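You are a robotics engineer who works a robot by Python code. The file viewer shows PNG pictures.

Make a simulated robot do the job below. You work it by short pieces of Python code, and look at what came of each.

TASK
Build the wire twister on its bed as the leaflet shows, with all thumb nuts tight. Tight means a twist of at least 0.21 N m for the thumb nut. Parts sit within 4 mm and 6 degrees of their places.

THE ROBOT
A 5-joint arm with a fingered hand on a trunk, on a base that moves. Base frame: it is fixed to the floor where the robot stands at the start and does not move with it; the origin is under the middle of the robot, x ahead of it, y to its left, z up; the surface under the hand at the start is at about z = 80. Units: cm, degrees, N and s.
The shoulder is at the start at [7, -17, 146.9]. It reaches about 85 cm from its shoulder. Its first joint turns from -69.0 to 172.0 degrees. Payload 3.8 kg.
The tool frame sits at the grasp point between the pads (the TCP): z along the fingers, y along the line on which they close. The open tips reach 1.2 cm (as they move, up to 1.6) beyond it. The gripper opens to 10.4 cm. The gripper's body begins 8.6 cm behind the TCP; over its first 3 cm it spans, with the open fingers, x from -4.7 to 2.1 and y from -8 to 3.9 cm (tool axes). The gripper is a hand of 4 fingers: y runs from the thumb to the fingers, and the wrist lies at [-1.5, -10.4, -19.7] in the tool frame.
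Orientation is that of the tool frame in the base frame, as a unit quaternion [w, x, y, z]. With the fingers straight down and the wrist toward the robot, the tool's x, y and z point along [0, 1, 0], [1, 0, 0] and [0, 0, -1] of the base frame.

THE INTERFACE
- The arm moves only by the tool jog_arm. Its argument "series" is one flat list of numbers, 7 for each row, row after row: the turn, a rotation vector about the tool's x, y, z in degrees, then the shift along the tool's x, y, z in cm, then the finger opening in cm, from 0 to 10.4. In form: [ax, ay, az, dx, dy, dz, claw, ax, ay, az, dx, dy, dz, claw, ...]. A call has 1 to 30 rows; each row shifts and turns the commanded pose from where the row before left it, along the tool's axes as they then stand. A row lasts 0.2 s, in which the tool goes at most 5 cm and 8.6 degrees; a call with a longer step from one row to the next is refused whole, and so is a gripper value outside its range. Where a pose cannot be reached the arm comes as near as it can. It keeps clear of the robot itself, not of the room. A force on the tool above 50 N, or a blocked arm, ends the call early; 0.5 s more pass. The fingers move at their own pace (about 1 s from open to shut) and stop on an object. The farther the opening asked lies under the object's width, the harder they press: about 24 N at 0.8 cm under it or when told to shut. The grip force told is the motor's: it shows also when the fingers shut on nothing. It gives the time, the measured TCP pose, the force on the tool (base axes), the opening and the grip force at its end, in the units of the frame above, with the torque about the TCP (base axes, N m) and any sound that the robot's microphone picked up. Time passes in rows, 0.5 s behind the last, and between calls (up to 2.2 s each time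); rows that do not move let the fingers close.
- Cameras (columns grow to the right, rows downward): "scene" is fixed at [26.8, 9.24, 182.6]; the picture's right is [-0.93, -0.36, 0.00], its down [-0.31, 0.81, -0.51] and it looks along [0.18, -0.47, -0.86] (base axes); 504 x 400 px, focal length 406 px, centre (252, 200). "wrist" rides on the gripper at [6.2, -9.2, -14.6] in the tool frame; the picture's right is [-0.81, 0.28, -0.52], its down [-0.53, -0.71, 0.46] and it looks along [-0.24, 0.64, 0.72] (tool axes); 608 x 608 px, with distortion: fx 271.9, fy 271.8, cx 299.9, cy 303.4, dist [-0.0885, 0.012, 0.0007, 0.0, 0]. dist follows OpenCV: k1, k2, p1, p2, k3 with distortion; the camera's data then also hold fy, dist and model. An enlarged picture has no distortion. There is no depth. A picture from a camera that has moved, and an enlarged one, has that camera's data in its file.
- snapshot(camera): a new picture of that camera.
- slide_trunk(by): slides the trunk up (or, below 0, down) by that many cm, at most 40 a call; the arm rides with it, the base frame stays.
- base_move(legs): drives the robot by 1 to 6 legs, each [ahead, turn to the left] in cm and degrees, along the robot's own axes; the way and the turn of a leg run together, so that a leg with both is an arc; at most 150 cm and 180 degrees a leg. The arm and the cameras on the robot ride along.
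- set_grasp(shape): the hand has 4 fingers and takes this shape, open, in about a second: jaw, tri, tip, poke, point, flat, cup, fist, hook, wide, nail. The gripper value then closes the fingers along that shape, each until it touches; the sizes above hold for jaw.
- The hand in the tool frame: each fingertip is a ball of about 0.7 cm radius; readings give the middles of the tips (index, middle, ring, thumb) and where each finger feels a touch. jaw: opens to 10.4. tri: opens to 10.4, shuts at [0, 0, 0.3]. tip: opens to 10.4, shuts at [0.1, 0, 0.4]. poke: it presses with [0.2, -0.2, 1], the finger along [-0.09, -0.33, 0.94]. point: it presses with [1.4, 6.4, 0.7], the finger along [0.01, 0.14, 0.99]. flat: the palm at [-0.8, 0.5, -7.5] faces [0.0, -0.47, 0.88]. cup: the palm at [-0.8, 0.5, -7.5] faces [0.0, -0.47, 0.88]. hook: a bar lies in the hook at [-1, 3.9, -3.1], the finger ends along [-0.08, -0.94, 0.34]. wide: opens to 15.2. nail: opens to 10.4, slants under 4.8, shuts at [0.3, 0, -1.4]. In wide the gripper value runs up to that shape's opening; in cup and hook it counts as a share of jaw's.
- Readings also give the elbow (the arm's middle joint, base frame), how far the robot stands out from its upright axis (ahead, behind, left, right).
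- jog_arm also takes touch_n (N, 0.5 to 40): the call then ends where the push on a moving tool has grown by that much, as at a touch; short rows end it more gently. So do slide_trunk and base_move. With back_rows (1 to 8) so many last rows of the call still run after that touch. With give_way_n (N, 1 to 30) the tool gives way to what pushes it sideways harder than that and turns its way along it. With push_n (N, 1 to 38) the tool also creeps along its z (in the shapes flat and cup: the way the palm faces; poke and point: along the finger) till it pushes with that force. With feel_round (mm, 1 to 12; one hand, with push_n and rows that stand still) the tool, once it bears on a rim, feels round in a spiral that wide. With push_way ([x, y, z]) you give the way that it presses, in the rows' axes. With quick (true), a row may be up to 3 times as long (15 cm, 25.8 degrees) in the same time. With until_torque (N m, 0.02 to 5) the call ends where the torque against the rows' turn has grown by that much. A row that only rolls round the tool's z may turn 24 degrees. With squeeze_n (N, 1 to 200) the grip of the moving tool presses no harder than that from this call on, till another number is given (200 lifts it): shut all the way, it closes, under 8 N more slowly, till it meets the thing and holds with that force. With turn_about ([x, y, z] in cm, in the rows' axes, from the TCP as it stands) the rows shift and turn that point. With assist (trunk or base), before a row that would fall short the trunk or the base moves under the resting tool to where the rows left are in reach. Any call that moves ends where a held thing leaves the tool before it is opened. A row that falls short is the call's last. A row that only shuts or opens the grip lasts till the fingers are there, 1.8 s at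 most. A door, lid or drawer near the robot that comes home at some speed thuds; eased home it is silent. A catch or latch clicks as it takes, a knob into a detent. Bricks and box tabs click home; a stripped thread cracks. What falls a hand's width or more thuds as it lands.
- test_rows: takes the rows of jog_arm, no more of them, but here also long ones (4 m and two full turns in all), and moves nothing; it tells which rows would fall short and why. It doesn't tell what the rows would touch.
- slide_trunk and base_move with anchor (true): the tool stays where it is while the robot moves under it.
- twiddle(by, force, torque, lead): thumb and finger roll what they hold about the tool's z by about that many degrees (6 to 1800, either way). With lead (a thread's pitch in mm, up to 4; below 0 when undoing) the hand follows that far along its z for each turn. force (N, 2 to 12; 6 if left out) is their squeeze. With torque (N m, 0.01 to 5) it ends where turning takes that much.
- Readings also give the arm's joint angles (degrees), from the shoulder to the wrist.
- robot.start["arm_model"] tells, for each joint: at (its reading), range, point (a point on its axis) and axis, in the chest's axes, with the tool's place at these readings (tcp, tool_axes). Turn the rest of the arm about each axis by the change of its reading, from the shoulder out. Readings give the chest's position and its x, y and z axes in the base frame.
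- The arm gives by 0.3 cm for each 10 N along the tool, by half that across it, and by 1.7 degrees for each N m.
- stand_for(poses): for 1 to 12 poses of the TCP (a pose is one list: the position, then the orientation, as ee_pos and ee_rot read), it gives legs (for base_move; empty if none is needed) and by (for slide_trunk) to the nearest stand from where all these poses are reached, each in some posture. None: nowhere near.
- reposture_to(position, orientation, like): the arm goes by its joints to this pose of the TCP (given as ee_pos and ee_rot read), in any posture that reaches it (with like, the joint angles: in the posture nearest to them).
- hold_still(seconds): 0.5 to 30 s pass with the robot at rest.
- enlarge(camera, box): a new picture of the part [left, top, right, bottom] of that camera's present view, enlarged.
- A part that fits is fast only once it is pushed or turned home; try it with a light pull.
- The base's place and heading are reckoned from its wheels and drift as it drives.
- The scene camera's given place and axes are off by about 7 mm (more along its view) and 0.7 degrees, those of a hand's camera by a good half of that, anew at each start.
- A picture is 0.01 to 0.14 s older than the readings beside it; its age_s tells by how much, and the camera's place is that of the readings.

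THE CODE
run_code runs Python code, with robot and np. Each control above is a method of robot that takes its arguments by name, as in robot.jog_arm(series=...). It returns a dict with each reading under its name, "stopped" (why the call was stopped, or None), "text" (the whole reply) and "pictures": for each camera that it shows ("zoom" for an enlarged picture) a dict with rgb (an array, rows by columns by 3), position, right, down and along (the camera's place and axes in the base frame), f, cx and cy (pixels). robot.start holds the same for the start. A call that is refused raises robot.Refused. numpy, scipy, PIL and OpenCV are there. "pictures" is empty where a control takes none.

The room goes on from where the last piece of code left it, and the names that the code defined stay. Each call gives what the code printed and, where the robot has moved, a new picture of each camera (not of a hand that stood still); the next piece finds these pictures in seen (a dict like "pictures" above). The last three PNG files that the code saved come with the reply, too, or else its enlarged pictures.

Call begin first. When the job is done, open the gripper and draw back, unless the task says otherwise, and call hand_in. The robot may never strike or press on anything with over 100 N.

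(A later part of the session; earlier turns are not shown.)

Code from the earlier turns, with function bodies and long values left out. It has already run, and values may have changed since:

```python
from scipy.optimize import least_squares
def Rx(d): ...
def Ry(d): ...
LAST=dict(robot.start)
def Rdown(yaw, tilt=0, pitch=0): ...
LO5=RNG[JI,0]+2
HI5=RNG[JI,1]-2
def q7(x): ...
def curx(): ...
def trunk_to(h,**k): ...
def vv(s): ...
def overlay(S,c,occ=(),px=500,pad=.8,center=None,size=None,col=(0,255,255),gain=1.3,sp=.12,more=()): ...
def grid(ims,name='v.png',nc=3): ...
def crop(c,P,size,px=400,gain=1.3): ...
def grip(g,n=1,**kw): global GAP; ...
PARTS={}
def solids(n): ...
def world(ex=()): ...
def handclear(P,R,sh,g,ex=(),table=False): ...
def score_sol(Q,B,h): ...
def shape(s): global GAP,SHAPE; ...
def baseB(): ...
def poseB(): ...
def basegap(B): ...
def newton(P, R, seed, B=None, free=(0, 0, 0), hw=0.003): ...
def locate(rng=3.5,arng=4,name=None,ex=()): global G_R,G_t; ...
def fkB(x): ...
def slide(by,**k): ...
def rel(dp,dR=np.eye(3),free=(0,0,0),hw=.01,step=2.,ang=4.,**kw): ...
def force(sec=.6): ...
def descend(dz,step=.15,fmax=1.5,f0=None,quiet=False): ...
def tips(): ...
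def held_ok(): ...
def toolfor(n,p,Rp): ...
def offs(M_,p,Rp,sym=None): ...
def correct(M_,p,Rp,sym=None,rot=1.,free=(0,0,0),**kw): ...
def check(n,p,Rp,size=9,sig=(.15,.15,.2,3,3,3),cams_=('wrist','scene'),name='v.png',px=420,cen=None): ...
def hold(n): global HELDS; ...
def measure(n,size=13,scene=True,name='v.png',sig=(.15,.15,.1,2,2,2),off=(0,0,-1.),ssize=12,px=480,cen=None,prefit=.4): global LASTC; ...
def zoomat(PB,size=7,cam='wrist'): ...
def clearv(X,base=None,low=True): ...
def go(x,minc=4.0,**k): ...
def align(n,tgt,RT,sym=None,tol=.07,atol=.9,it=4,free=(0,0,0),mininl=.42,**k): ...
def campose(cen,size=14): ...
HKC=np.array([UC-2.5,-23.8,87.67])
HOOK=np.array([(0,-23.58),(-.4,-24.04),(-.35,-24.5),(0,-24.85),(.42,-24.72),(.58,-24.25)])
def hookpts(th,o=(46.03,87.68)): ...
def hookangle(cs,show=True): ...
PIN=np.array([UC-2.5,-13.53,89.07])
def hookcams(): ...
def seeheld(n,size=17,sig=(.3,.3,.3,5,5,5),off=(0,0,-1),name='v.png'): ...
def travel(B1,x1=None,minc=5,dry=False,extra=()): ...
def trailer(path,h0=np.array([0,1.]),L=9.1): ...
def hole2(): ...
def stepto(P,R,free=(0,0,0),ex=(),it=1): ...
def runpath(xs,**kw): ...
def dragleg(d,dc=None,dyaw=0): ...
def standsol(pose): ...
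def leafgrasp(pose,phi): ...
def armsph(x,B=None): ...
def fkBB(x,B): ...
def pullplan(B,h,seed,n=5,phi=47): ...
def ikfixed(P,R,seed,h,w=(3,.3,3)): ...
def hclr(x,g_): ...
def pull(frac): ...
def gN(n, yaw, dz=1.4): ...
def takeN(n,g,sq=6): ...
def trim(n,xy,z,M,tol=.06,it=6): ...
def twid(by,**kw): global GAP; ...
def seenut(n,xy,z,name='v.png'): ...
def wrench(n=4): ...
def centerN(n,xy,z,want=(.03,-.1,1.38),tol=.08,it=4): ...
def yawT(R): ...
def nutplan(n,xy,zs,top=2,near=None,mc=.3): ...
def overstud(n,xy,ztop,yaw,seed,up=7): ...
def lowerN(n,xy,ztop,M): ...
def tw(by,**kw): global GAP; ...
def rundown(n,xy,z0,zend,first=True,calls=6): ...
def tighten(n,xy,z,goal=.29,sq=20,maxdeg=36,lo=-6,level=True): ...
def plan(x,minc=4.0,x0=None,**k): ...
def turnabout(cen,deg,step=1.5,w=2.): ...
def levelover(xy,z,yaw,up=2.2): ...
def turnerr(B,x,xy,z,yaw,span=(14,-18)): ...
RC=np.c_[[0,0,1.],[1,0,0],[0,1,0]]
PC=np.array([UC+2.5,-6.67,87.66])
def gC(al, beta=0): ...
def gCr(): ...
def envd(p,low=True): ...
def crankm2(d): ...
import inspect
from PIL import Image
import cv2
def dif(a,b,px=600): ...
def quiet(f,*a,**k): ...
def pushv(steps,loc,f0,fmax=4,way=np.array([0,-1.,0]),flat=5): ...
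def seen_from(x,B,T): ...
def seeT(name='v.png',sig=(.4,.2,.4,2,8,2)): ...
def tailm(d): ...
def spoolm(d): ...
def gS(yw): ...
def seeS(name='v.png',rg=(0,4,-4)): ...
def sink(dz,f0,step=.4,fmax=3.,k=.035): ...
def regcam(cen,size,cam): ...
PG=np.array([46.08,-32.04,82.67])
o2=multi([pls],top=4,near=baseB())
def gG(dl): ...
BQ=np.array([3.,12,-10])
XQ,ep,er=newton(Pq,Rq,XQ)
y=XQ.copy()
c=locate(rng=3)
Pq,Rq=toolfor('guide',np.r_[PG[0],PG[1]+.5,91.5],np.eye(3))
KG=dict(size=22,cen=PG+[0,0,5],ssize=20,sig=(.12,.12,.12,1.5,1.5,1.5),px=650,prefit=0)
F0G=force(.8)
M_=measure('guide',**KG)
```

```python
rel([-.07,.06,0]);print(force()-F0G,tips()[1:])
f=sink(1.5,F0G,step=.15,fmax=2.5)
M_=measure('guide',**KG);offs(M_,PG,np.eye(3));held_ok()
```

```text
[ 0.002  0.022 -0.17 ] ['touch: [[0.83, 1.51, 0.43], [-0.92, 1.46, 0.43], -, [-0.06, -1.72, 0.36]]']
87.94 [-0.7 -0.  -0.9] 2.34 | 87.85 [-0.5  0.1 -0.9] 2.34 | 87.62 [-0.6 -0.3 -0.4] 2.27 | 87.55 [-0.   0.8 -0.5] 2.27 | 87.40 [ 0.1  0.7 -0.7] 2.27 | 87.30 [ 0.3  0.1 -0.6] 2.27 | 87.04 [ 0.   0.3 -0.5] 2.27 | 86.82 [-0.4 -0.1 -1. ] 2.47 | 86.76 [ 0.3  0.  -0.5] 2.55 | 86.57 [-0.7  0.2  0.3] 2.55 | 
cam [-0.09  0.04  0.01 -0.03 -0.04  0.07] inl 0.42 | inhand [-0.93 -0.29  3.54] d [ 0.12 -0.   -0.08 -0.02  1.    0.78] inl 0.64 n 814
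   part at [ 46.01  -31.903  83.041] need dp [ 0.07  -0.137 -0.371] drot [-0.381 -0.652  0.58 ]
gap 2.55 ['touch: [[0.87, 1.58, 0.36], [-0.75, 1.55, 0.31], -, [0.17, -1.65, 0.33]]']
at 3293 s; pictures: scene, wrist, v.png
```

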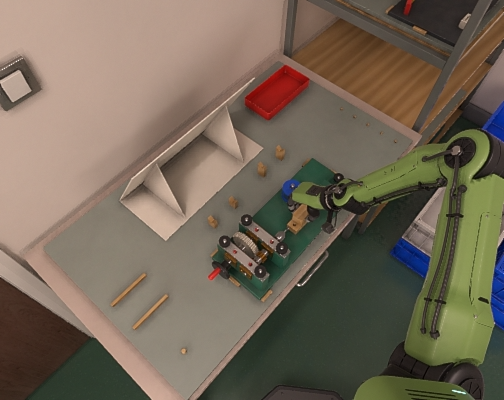

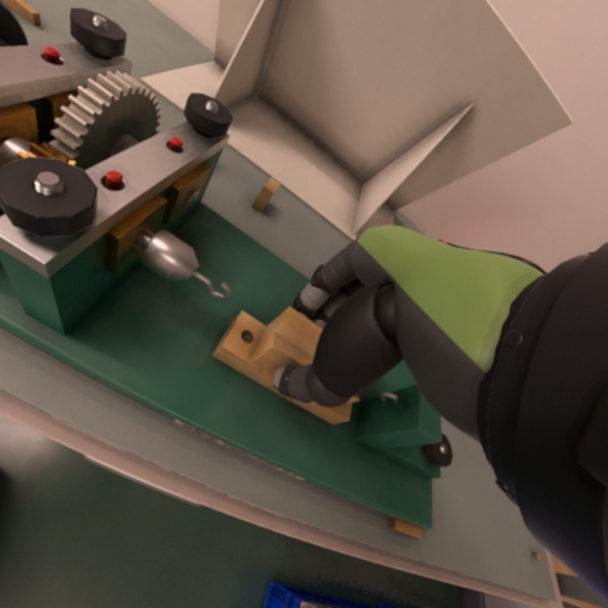

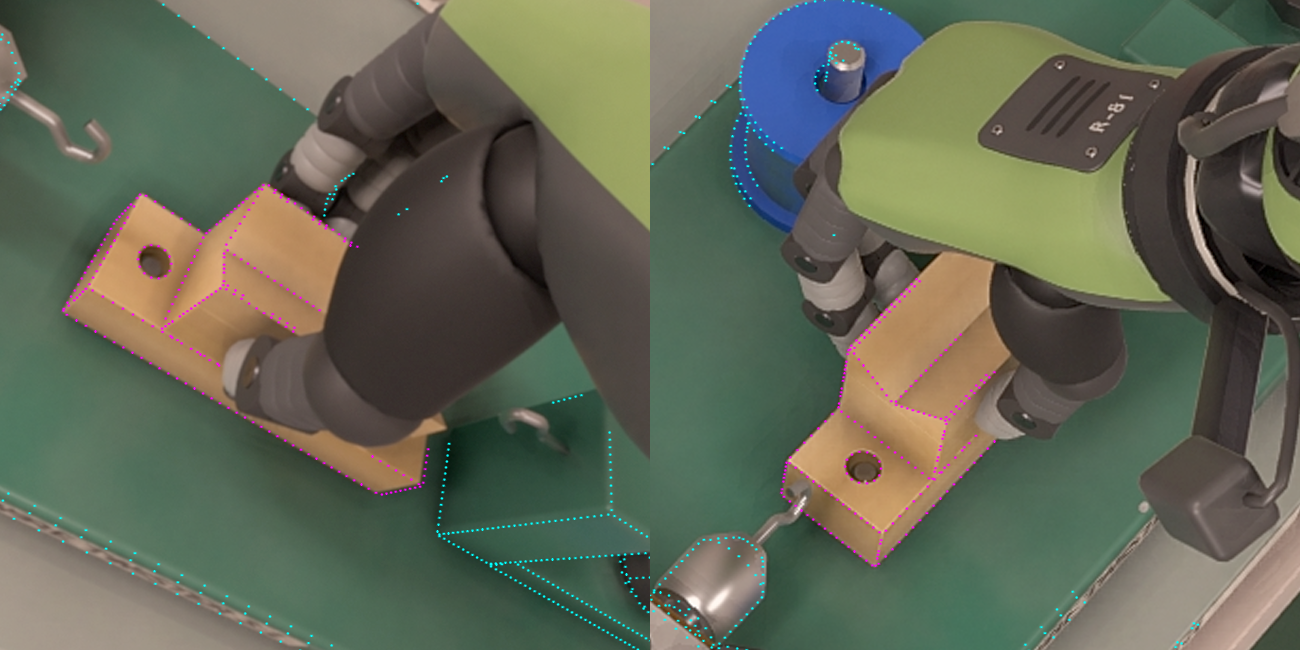

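```python
d,f=descend(.8,step=.12,fmax=4.,f0=F0G);print([l for l in LAST['text'].split('\n') if l.startswith(('heard','sound'))])
grip(0,n=1,squeeze_n=2.5);grip(4.2,n=3);print(force()-F0G,LAST['finger_gap'],tips())
hold(None);PARTS['guide'].update(p=PG.copy(),R=np.eye(3),on=True)
print(handclear(*poseB(),'tri',4.2))
f1=force();slide(1.5);print(force()-f1,tips());slide(9)
y,ims=check('guide',PG,np.eye(3),size=17,cen=PG+[0,0,2.5],px=650,sig=(.15,.15,.2,2,2,2))
```

```text
86.52:(-0.1 0.3 0.4) 86.54:(-1.7 -0.2 4.1)
[]
[0.13  0.437 0.58 ] 4.06 ['fingertips: [[0.93, 2.79, 0.51], [-0.83, 2.76, 0.34], [-2.53, -0.66, -5.59], [0.0, -2.9, 0.3]]']
[('guide', 0.31), ('spool', 1.11), ('bed', 2.65)]
[-0.344 -0.273 -0.34 ] ['fingertips: [[0.93, 2.79, 0.51], [-0.83, 2.76, 0.34], [-2.53, -0.66, -5.59], [0.0, -2.9, 0.3]]']
guide off its place by [ 0.01  0.04  0.14  0.01  0.46 -0.21] inl 0.60 n 1324
at 3302 s; pictures: scene, wrist, v.png
```

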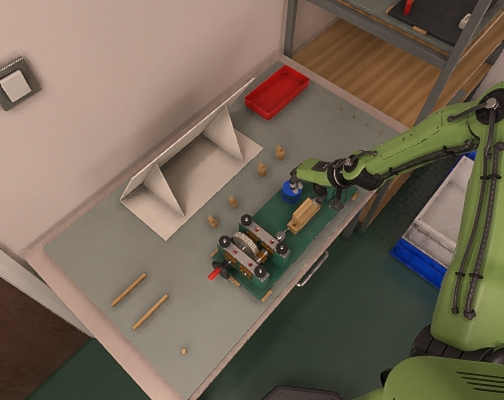

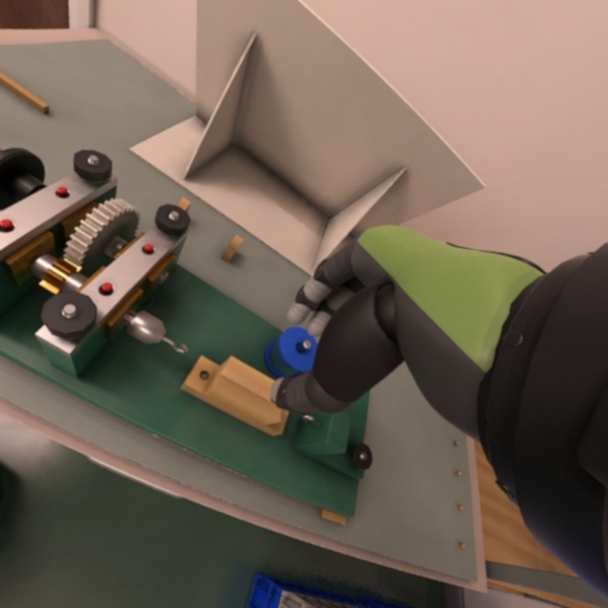

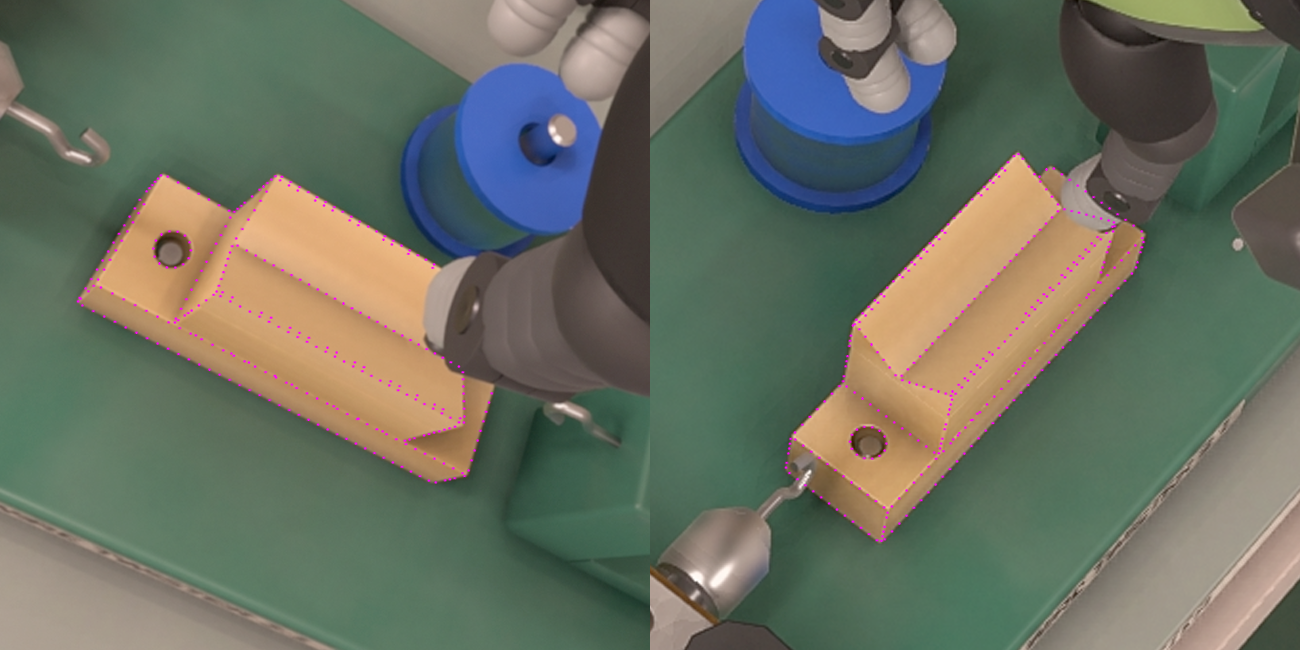

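```python
def seeG():
    y,_=check('guide',PG,np.eye(3),size=17,cen=PG+[0,0,2.5],px=650,sig=(.15,.15,.2,2,2,2));return y
grip(0,n=5,squeeze_n=10);print(tips())
P1,R1=poseB();stepto(np.r_[PG[:2],91.],Rdown(0),ex=[],it=2)
f0=force(.8);d,f=descend(1.8,step=.6,fmax=1.5,f0=f0)
d,f=descend(2.0,step=.12,fmax=9,f0=f0);print(tips(),[l for l in LAST['text'].split('\n') if l.startswith(('heard','sound'))])
slide(10.5);y=seeG()
```

```text
['fingertips: [[0.79, 0.21, 0.29], [-0.85, 0.21, 0.35], [-2.61, -0.61, -6.23], [-0.08, -0.49, 0.2]]']
arm clear 16.2 [('guide', 2.11), ('spool', 4.81)] moveB x [-49.3 126.8 107.3 -10.2 119.3 123. ] err [0.086 0.151 0.28 ] [-0.035 -0.254 -0.072] F [0.2, 0.9, 0.2]
90.36:(-0.3 0.1 -0.2) 89.77:(0.2 0.6 0.4) 89.17:(0.1 0.5 0.2)
89.00:(-0.3 0.5 -0.5) 88.96:(0.0 0.1 -0.3) 88.87:(-0.0 0.5 0.3) 88.80:(0.3 0.8 0.2) 88.67:(0.5 -0.1 2.5) 88.55:(1.3 -0.0 4.0) 88.53:(0.8 0.9 5.5) 88.50:(0.1 -0.5 8.4) 88.49:(0.3 -0.1 11.7)
['fingertips: [[0.8, 0.24, 0.33], [-0.85, 0.21, 0.35], [-2.49, -0.44, -6.52], [0.05, -0.35, 0.14]]', 'touch: [-, -, -, [0.15, -0.3, 0.6]]'] []
guide off its place by [-0.03  0.07  0.16  0.    0.49 -0.19] inl 0.62 n 1365
at 3324 s; pictures: scene, wrist, v.png
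```

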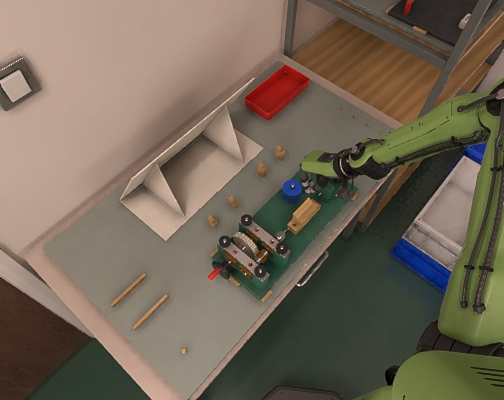

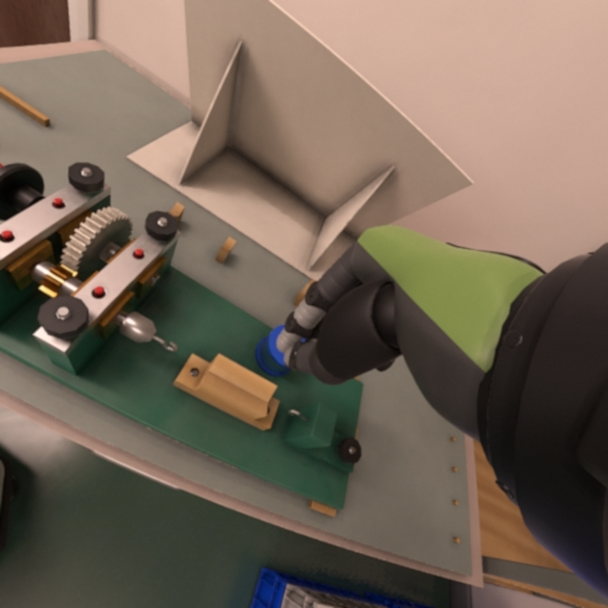

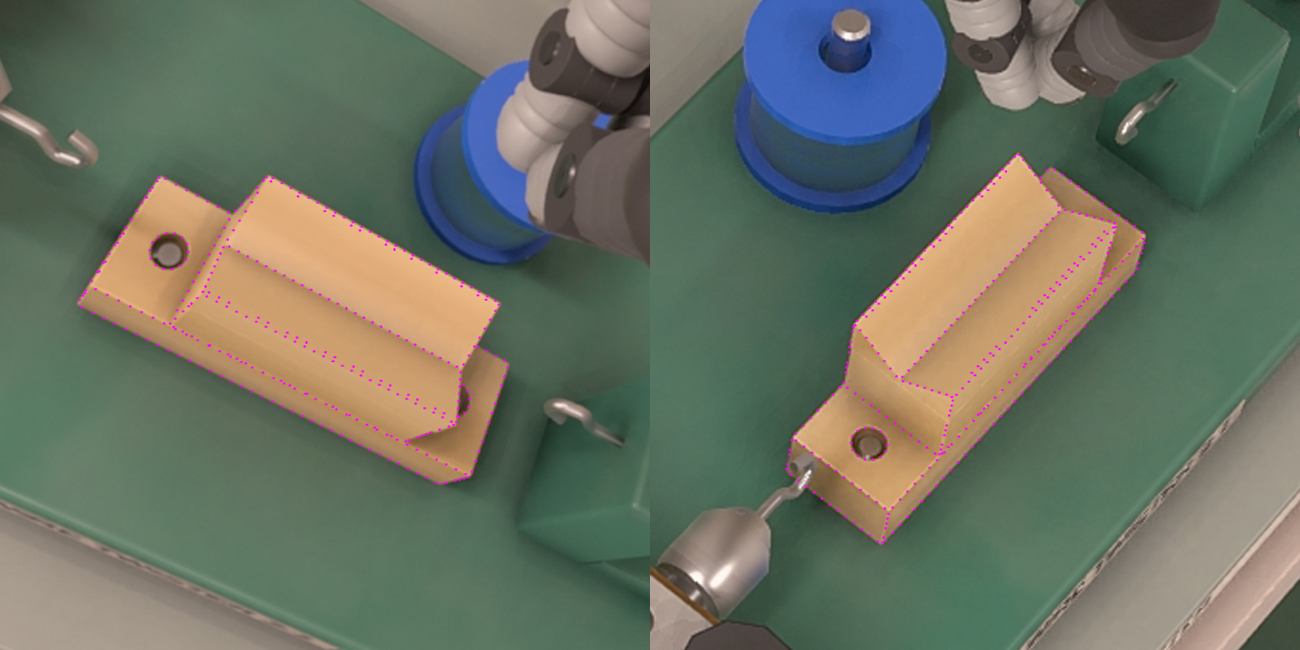

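```python
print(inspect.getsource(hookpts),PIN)
Pv,Rv,hc=hookcams();cs_=regcam(HKC,10,'scene')
th1=hookangle(hc,show=False);th2=hookangle([cs_],show=False);print(th1,th2)
th=hookangle(hc+[cs_]);print(th)
y,ims=check('crank',PC,RC,size=11,cen=PC+[0,2,0],px=600,cams_=('scene',),name='w.png')
```

```text
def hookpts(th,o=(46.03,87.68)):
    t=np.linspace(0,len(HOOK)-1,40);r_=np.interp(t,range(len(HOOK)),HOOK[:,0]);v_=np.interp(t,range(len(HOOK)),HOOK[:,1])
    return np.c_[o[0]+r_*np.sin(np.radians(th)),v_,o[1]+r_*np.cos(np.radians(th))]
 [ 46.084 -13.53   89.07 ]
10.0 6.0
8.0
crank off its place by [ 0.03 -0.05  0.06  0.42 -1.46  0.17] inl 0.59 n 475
at 3324 s; pictures: v.png, w.png
```

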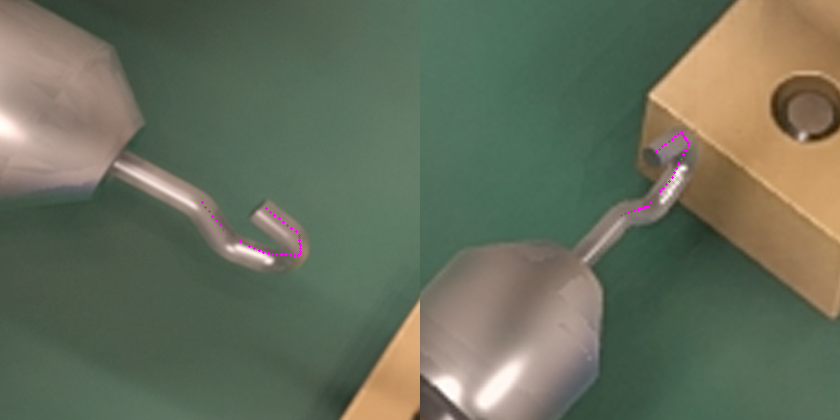

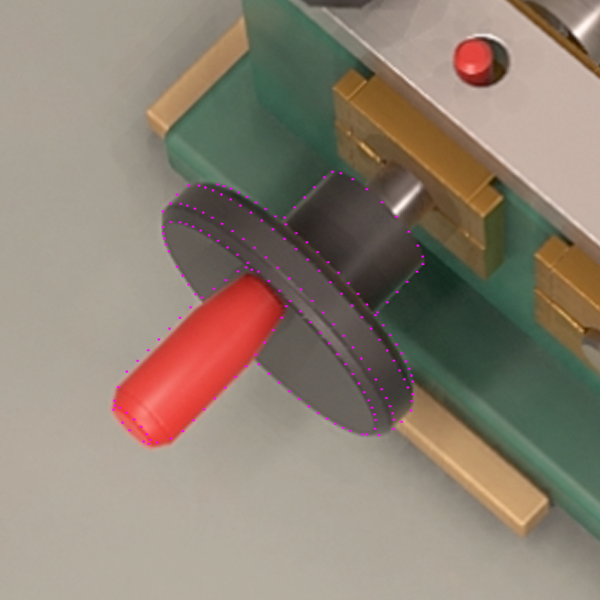

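```python
stepto(np.array([55.3,-28.5,98.]),Rdown(0),it=1)
stepto(np.array([55.3,-28.5,94.]),Rdown(0),it=2)
c=zoomat(HKC,4.0);Pv,Rv,hc=hookcams();print('camera',hc[0]['position'],c['position'])
print(HOOK)
th=hookangle(hc);print(th)
ct=zoomat([46.0,-38.6,87.66],4.)
Image.fromarray(np.hstack([c['rgb'],ct['rgb']])).save('w.png')
```

```text
arm clear 22.3 [('leaf', 14.92), ('tray', 33.01)] Traceback (most recent call last):
  File "code302", line 2, in <module>
    stepto(np.array([55.3,-28.5,98.]),Rdown(0),it=1)
    ~~~~~~^^^^^^^^^^^^^^^^^^^^^^^^^^^^^^^^^^^^^^^^^^
  File "code176", line 6, in stepto
    return moveB(P,R,free=free,it=it)
  File "code45", line 24, in moveB
    er=rel(P-p,R@r.T,free,**kw)
  File "code45", line 11, in rel
    if ep>.1 or (abs(er)>np.array(free)*3+1).any(): raise Exception('unreachable %s %s %s'%(x,ep,er))
                                                    ^^^^^^^^^^^^^^^^^^^^^^^^^^^^^^^^^^^^^^^^^^^^^^^^^
Exception: unreachable [-44.594 145.     99.778   0.592 137.85  120.978] 0.8878945178326454 [-0.257  0.203 -0.098]
at 3324 s; pictures: none, as the robot has not moved
```

```python
CAMT=np.array([6.2,-9.2,-14.6]);ALG=np.array([-.24,.64,.72])
x0=curx()
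def f_(x):
    p,r=fkB(x);cp=p+r@CAMT;d=HKC-cp;d/=np.linalg.norm(d);dt=r.T@d
    return np.r_[cp[0]-46.05,.5*(p[2]-96),3*(dt-[.1,.1,.99]),.01*(x-x0),3*r[:2,2]]
s_=least_squares(f_,x0,bounds=(np.r_[LO5+8,100],np.r_[HI5-8,147]));xv=s_.x;p,r=fkB(xv);print(xv,p,p+r@CAMT,yawT(r),r[:,2],handclear(p,r,'tri',0),clearv(xv))
print(min(min(v for k,v in handclear(*fkB(np.r_[(x0+(xv-x0)*t)[:5],max(x0[5],xv[5])]),'tri',0)) for t in np.linspace(0,1,8)))
```

```text
[-50.96  137.     87.931   7.139 142.955 122.556] [ 53.448 -36.654  96.032] [ 45.934 -30.352 111.526] -12.068627358459626 [-0.011  0.113 -0.994] [('leaf', 17.01), ('tray', 27.64), ('wall', 38.69)] [4.722]
16.59
at 3324 s; pictures: none, as the robot has not moved
```

```python
r=go(xv)
c=zoomat(HKC,4.0);Pv,Rv,hc=hookcams();print('camera',hc[0]['position'],c['position'])
print(HOOK)
th=hookangle(hc);print(th)
Image.fromarray(c['rgb']).save('w.png')
```

```text
camera [ 45.679 -30.388 111.84 ] [ 45.67  -30.368 111.781]
[[  0.   -23.58]
 [ -0.4  -24.04]
 [ -0.35 -24.5 ]
 [  0.   -24.85]
 [  0.42 -24.72]
 [  0.58 -24.25]]
-8.0
at 3327 s; pictures: scene, wrist, v.png, w.png
```

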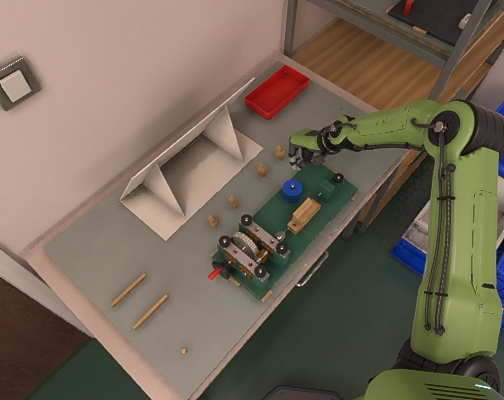

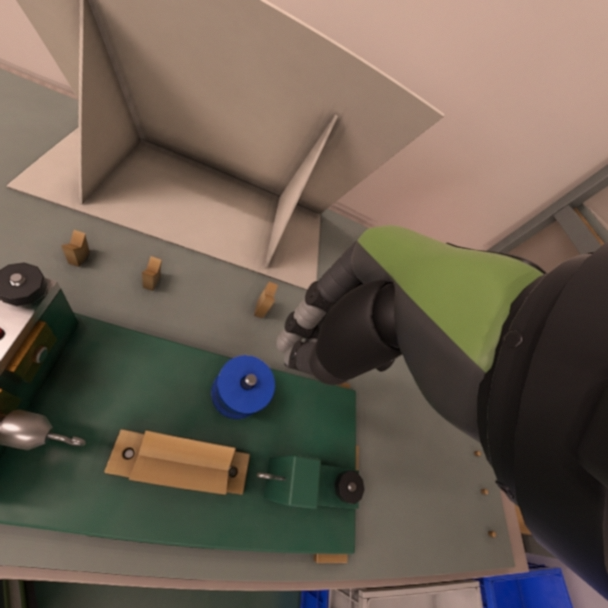

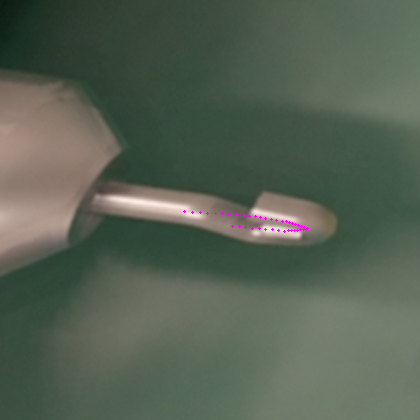

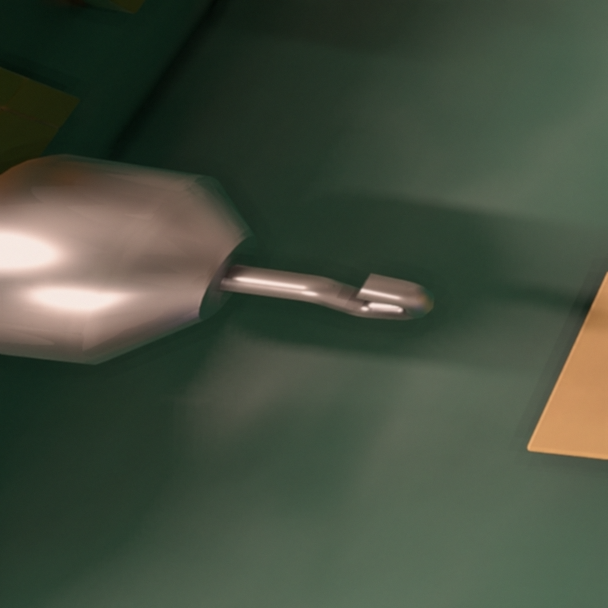

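```python
for s in solids('spin'): v_=vv(s);print(v_.min(0).round(2),v_.max(0).round(2))
print({n:PARTS[n]['p'].round(2) for n in ('N1','N3','N4','N5')})
def gH(v_,lean,roll):
    R=Ry(roll)@Rx(lean)@Rdown(0);return np.array([46.08,v_,87.66])-R@[0,0,.36],R
x0=curx()
for v_ in (-20.8,-21.2):
  for lean in (0,10,20):
    print(v_,lean)
    for roll in (8,0,-8):
        P,R=gH(v_,lean,roll);x,ep,er=newton(P,R,XQ);print('    ',roll,x.round(0),round(ep,2),handclear(P,R,'tip',3.2,['spin']),score_sol(q7(x)[None],baseB()[None],x[5:6])[::2])
```

```text
[ 45.49 -19.93  87.07] [46.68 -7.41 88.27]
[ 45.13 -15.62  86.72] [ 47.04 -11.45  88.62]
[ 44.68 -14.2   86.27] [ 47.48 -12.86  89.07]
[ 45.04 -22.56  86.63] [ 47.12 -19.93  88.71]
{'N1': array([42.78, -9.47, 90.32]), 'N3': array([ 42.78, -17.49,  90.32]), 'N4': array([54.38, -9.47, 90.33]), 'N5': array([ 54.38, -17.49,  90.34])}
-20.8 0
     8 [-53. 145. 118. -19. 137. 121.] 2.03 [('U3', 0.5), ('U4', 0.78), ('L3', 0.8)] (array([3.606]), array([12.269]))
     0 [-45. 144. 125. -25. 137. 116.] 0.0 [('U3', 0.59), ('U4', 0.79), ('L4', 0.8)] (array([3.891]), array([11.165]))
     -8 [-38. 136. 131. -31. 130. 112.] 0.0 [('U3', 0.69), ('L4', 0.79), ('U4', 0.81)] (array([4.043]), array([10.723]))
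-20.8 10
     8 [-45. 143. 116.  -5. 142. 116.] 0.0 [('U4', 0.79), ('L4', 0.8), ('U3', 0.84)] (array([4.064]), array([12.074]))
     0 [-40. 135. 122. -12. 135. 114.] 0.0 [('U4', 0.8), ('L4', 0.81), ('U3', 0.86)] (array([3.983]), array([11.502]))
     -8 [-35. 127. 127. -18. 127. 112.] 0.0 [('L4', 0.8), ('U4', 0.81), ('U3', 0.9)] (array([4.131]), array([11.095]))
-20.8 20
     8 [-40. 136. 113.   7. 143. 112.] 0.0 [('U4', 0.8), ('L4', 0.8), ('U3', 0.96)] (array([4.646]), array([12.497]))
     0 [-36. 128. 118.   0. 136. 111.] 0.0 [('L4', 0.81), ('U4', 0.81), ('L3', 0.97)] (array([4.444]), array([11.563]))
     -8 [-32. 119. 122.  -6. 128. 111.] 0.0 [('U4', 0.8), ('L4', 0.81), ('U3', 0.98)] (array([4.418]), array([10.703]))
-21.2 0
     8 [-53. 145. 118. -18. 137. 121.] 1.8 [('U3', 0.89), ('U4', 1.17), ('L3', 1.18)] (array([3.601]), array([12.292]))
     0 [-46. 144. 125. -25. 136. 116.] 0.0 [('U3', 0.99), ('U4', 1.18), ('L4', 1.18)] (array([3.837]), array([11.227]))
     -8 [-39. 135. 130. -31. 129. 113.] 0.0 [('U3', 1.07), ('L4', 1.17), ('U4', 1.19)] (array([3.998]), array([10.786]))
-21.2 10
     8 [-46. 142. 116.  -5. 141. 116.] 0.0 [('U4', 1.18), ('L4', 1.19), ('U3', 1.24)] (array([4.001]), array([12.214]))
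     0 [-40. 135. 121. -12. 135. 114.] 0.0 [('U4', 1.19), ('L4', 1.19), ('U3', 1.25)] (array([3.925]), array([11.646]))
     -8 [-35. 126. 126. -18. 127. 112.] 0.0 [('L4', 1.18), ('U4', 1.19), ('U3', 1.28)] (array([4.073]), array([11.243]))
-21.2 20
     8 [-40. 135. 112.   7. 143. 113.] 0.0 [('U4', 1.19), ('L4', 1.19), ('L3', 1.33)] (array([4.568]), array([12.507]))
     0 [-36. 128. 117.   1. 135. 112.] 0.0 [('U4', 1.2), ('L4', 1.2), ('L3', 1.32)] (array([4.378]), array([11.563]))
     -8 [-32. 119. 121.  -5. 127. 111.] 0.0 [('L4', 1.19), ('U4', 1.19), ('U3', 1.33)] (array([4.356]), array([10.703]))
at 3327 s; pictures: none, as the robot has not moved
```

```python
def rollpath(x0,deg,n,cen=np.array([0,0,.36])):
    p0,r0=fkB(x0);c_=p0+r0@cen;xs=[];x=x0[:5].copy()
    for k in range(1,n+1):
        yw=Ry(deg*k/n)@r0[:,1];xp_=x.copy()
        f_=lambda y:(lambda p,r:np.r_[p+r@cen-c_,3*(r[:,1]-yw),1e-4*(y-xp_)])(*fkB(np.r_[y,x0[5]]))
        x=least_squares(f_,np.clip(x,LO5+.01,HI5-.01),bounds=(LO5,HI5),xtol=1e-10,ftol=1e-12).x;xs.append(np.r_[x,x0[5]])
    return xs
for lean in (10,15,20):
    P,R=gH(-21.,lean,5);x,ep,er=newton(P,R,XQ);print(lean,x.round(1),ep)
    for y in rollpath(x,-14,4):
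        p,r=fkB(y);print('    ',y.round(0),(p+r@[0,0,.36]).round(2),'y',r[:,1].round(2),'lean %.0f'%np.degrees(np.arcsin(r[1,2])),handclear(p,r,'tip',3.2,['spin'])[:2])
```

```text
10 [-43.3 139.8 118.2  -7.8 139.4 115.2] 4.1797836152885944e-05
     [-43. 140. 122. -16. 137. 115.] [ 46.08 -21.    87.66] y [ 1.    0.   -0.03] lean 6 [('U3', 0.95), ('U4', 0.99)]
     [-44. 142. 126. -27. 135. 115.] [ 46.08 -21.    87.66] y [1.   0.   0.03] lean -0 [('U3', 0.8), ('L4', 0.98)]
     [-45. 145. 130. -36. 135. 115.] [ 46.07 -21.01  87.67] y [ 1.   -0.01  0.08] lean -5 [('U3', 0.72), ('N3', 0.75)]
     [-45. 145. 130. -37. 136. 115.] [ 46.05 -21.03  87.69] y [ 1.   -0.03  0.09] lean -5 [('N3', 0.71), ('U3', 0.82)]
15 [-40.7 136.  116.5  -1.6 139.6 113.7] 7.146823897857615e-05
     [-40. 135. 120.  -8. 136. 114.] [ 46.08 -21.    87.66] y [ 1.    0.   -0.03] lean 12 [('U4', 0.99), ('L4', 1.0)]
     [-40. 135. 124. -17. 133. 114.] [ 46.08 -21.    87.66] y [1.   0.   0.03] lean 7 [('L4', 0.99), ('U4', 0.99)]
     [-41. 139. 129. -30. 132. 114.] [ 46.08 -21.    87.66] y [ 1.  -0.   0.1] lean -1 [('U3', 0.81), ('L4', 0.98)]
     [-43. 145. 133. -43. 134. 114.] [ 46.08 -21.    87.66] y [ 0.99 -0.    0.14] lean -8 [('N3', 0.52), ('U3', 0.69)]
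20 [-38.3 132.7 114.6   4.5 140.4 112.2] 0.00010852338491475153
     [-37. 130. 117.  -0. 137. 112.] [ 46.08 -21.    87.66] y [ 1.    0.   -0.03] lean 18 [('U4', 1.0), ('L4', 1.0)]
     [-36. 129. 120.  -6. 133. 112.] [ 46.08 -21.    87.66] y [1.   0.   0.03] lean 16 [('L4', 1.0), ('U4', 1.0)]
     [-36. 128. 124. -15. 130. 112.] [ 46.08 -21.    87.66] y [1.  0.  0.1] lean 11 [('L4', 0.99), ('U4', 1.0)]
     [-38. 137. 132. -34. 129. 112.] [ 46.08 -21.    87.66] y [ 0.99 -0.    0.16] lean -1 [('U3', 0.86), ('L4', 0.98)]
at 3327 s; pictures: none, as the robot has not moved
```

```python
P,R=gH(-21.,24,7);XH,ep,er=newton(P,R,XQ);print(XH.round(1),ep)
for y in rollpath(XH,-14,4):
    p,r=fkB(y);print('    ',y.round(0),(p+r@[0,0,.36]).round(2),'y',r[:,1].round(2),'lean %.0f'%np.degrees(np.arcsin(r[1,2])),handclear(p,r,'tip',3.2,['spin'])[:2])
print([handclear(P+[0,0,h],R,'tip',3.2,['spin'])[:2] for h in (0,1,2,3,4,6)])
slide(8);shape('tip');grip(3.2)
y=XH.copy();y[5]+=15;r=go(y);c=locate(rng=2)
stepto(P+[0,0,6.5],R,it=2)
Pv,Rv,c2,inl=campose(HKC+[0,2,0]);print(Pv-poseB()[0],inl,'need',P+[0,0,6.5]-Pv)
grid([overlay(world(),c2,px=700,sp=.25,center=HKC+[0,2,0],size=16)])
```

```text
[-37.2 132.  111.9  11.  143.3 111. ] 0.0001448013350167334
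     [-36. 129. 114.   7. 140. 111.] [ 46.08 -21.    87.66] y [ 1.   -0.   -0.06] lean 23 [('L4', 1.0), ('U4', 1.0)]
     [-35. 126. 117.   3. 136. 111.] [ 46.08 -21.    87.66] y [ 1. -0. -0.] lean 22 [('L4', 1.0), ('U4', 1.0)]
     [-34. 124. 119.  -1. 132. 111.] [ 46.08 -21.    87.66] y [ 1.   -0.    0.06] lean 21 [('U4', 1.0), ('L4', 1.0)]
     [-33. 121. 122.  -6. 128. 111.] [ 46.08 -21.    87.66] y [ 0.99 -0.    0.12] lean 19 [('L4', 1.0), ('U4', 1.0)]
[[('L4', 1.0), ('U4', 1.0)], [('U4', 1.0), ('U3', 1.15)], [('U4', 1.01), ('U3', 1.16)], [('N3', 1.31), ('U4', 1.36)], [('N3', 1.31), ('T2', 1.83)], [('N3', 2.23), ('bed', 2.89)]]
locate d [ 0.064 -0.026  0.021 -0.086  0.027 -0.005] score 0.70/0.41 inl 0.32 n 2064 base [ 2.68  12.188 -9.484]
arm clear 18.2 [('N3', 2.61), ('bed', 3.17)] moveB x [-36.9 132.3 111.6  11.7 143.5 117.2] err [ 0.018 -0.015 -0.014] [-0.169 -0.045 -0.364] F [-0.4, 0.4, 0.5]
[ 0.09   0.052 -0.005] 0.5988571428571429 need [-0.072 -0.067 -0.009]
at 3337 s; pictures: scene, wrist, v.png
```

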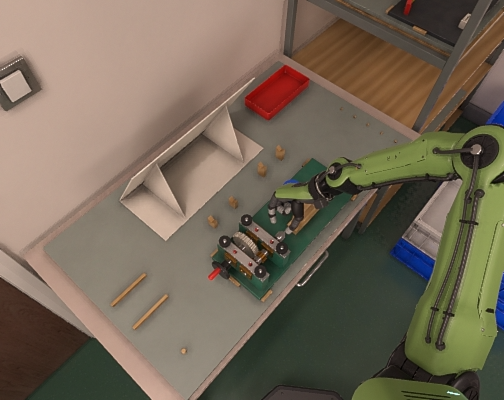

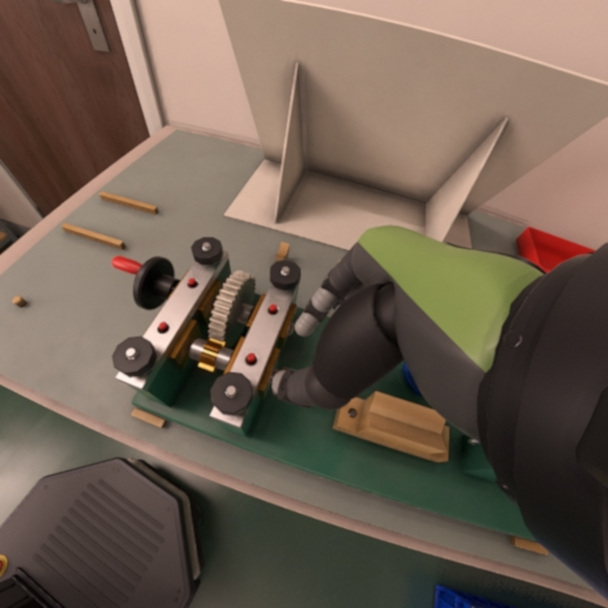

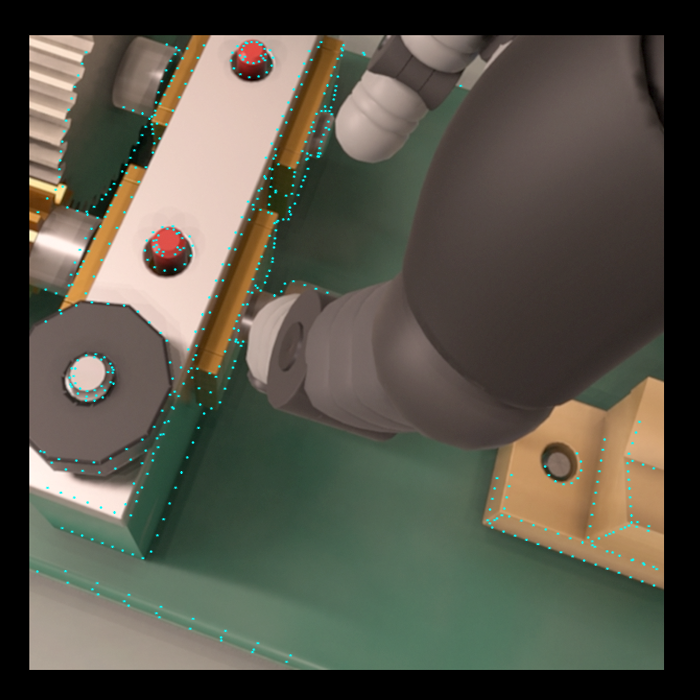

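```python
ck0=zoomat(PC+[0,3,1],8,'scene');g0=zoomat([48,-13.5,89],7,'scene')
rel([-.07,-.07,0]);f0=force(.8)
d,f=descend(6.5,step=.8,fmax=1.3,f0=f0);assert d>6.4,'touched something'
grip(0,n=2,squeeze_n=5);print(LAST['finger_gap'],tips(),force()-f0)
for y in rollpath(curx(),-14,4):
    r=runpath([y]);f=force(.5)-f0;p,r_=poseB();print('roll %.1f'%np.degrees(np.arcsin(-r_[2,1])),f.round(1),LAST['finger_gap'],tips()[1:])
    if np.linalg.norm(f)>12: break
grip(3.2,n=3);print(force()-f0,handclear(*poseB(),'tip',3.2,['spin']))
slide(3);slide(9)
ck1=zoomat(PC+[0,3,1],8,'scene');g1=zoomat([48,-13.5,89],7,'scene')
Image.fromarray(np.vstack([np.hstack([ck0['rgb'],ck1['rgb']]),np.hstack([g0['rgb'],g1['rgb']])])).save('w.png')
y,ims=check('crank',PC,RC,size=11,cen=PC+[0,2,0],px=600,cams_=('scene','wrist'),name='v.png')
```

```text
93.70:(0.1 -0.6 -0.0) 92.91:(0.4 -0.2 -0.1) 92.05:(0.0 -0.3 0.4) 91.23:(-0.7 -0.4 0.2) 90.53:(0.0 -0.3 -0.1) 89.79:(-0.4 -0.6 0.4) 88.80:(-0.6 -0.7 0.1) 88.04:(0.1 -0.4 0.2) 88.05:(-0.2 -0.7 0.0)
2.06 ['fingertips: [[0.11, 1.56, 0.38], [-0.77, -0.38, -5.34], [-2.53, -0.73, -6.2], [0.08, -1.56, 0.26]]', 'touch: [[0.08, 1.1, 0.26], -, -, [0.15, -1.08, 0.28]]'] [-0.558 -0.249  0.11 ]
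roll 3.6 [-0.5 -0.3  0.2] 2.07 ['touch: [[0.12, 1.1, 0.29], -, -, [0.09, -1.01, 0.26]]']
roll -0.2 [-0.3 -0.7  0.5] 2.07 ['touch: [[0.07, 1.07, 0.36], -, -, [0.14, -0.97, 0.28]]']
roll -3.4 [-0.1 -0.4 -0.2] 2.08 ['touch: [[0.09, 1.1, 0.36], -, -, [0.05, -1.0, 0.18]]']
roll -6.8 [-1.4 -0.5 -0. ] 1.95 ['touch: [[-0.03, 1.17, 0.4], -, -, [0.12, -0.95, 0.24]]']
[-0.034 -0.904  0.43 ] [('U4', 1.11), ('L4', 1.11), ('U3', 1.24)]
crank off its place by [ 0.06 -0.08 -0.06  0.49 -1.53  0.1 ] inl 0.62 n 983
at 3362 s; pictures: scene, wrist, w.png, v.png
```

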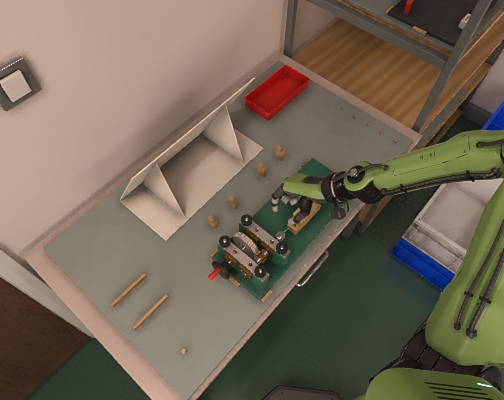

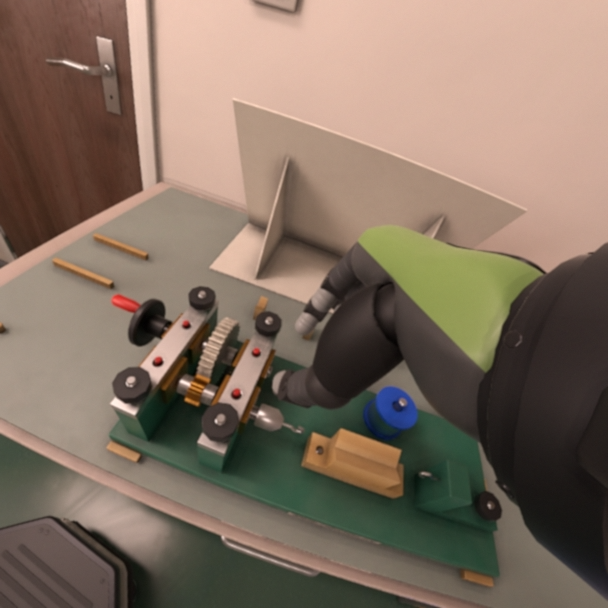

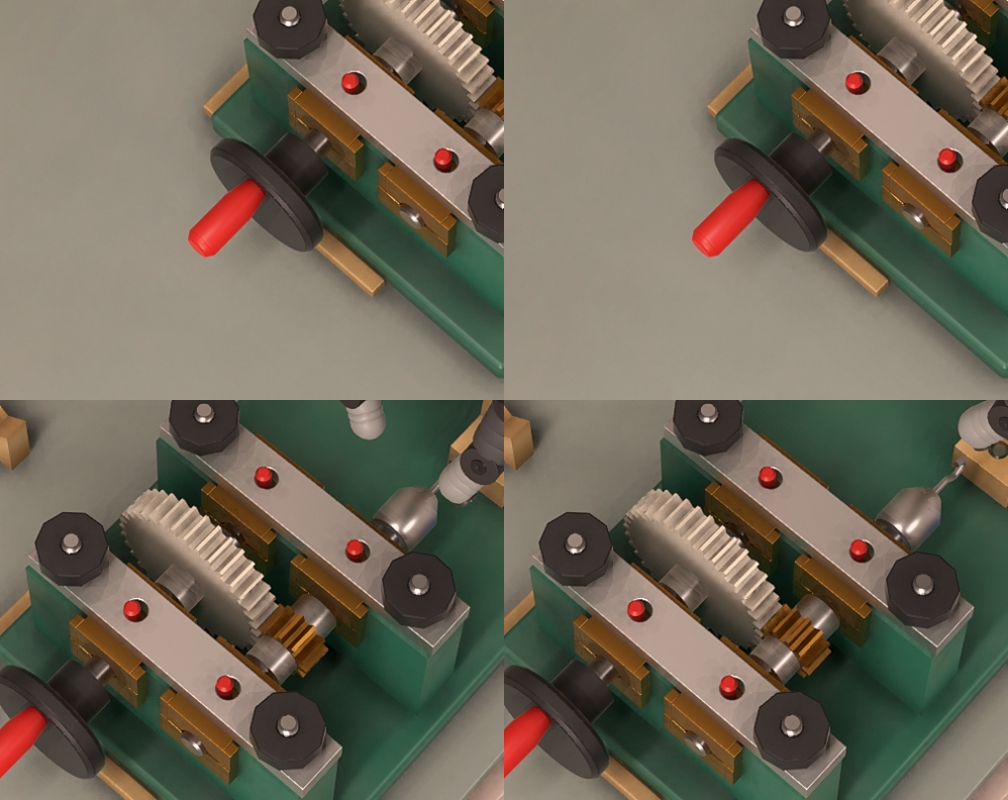

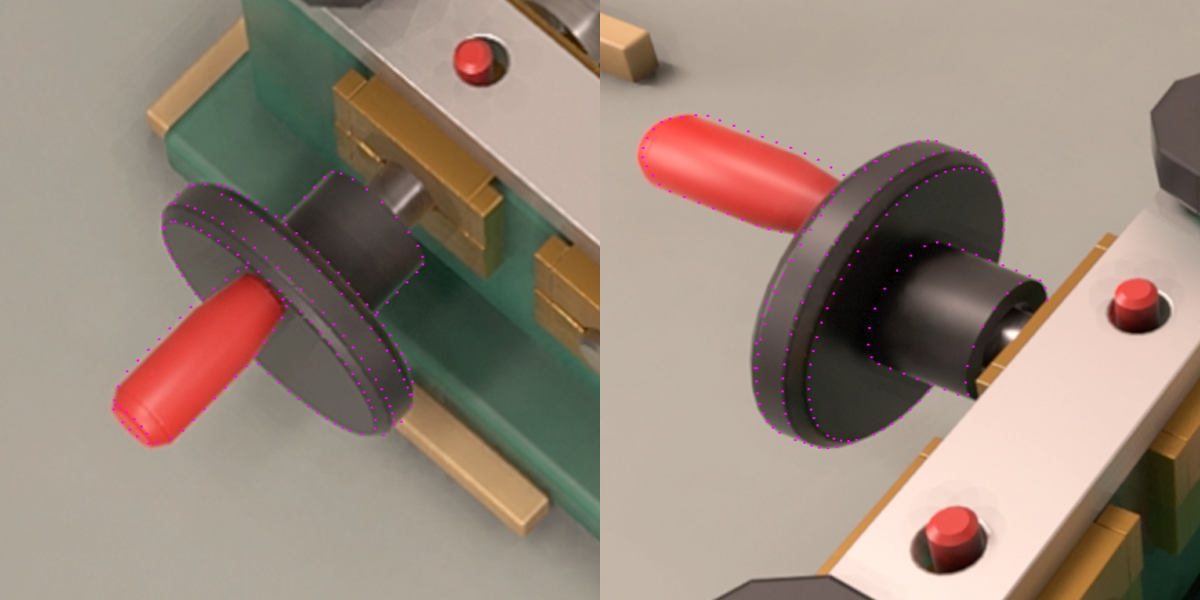

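```python
slide(6);r=go(xv)
c=zoomat(HKC,4.0);print('camera',c['position'])
Pv,Rv,hc=hookcams();cs_=regcam(HKC,10,'scene');print(hookangle([cs_]))
Image.fromarray(np.hstack([crop(hc[0],HKC,4,600),cv2.resize(c['rgb'],(600,600))])).save('w.png')
```

```text
camera [ 45.856 -30.313 111.68 ]
-2.0
at 3367 s; pictures: scene, wrist, v.png, w.png
```

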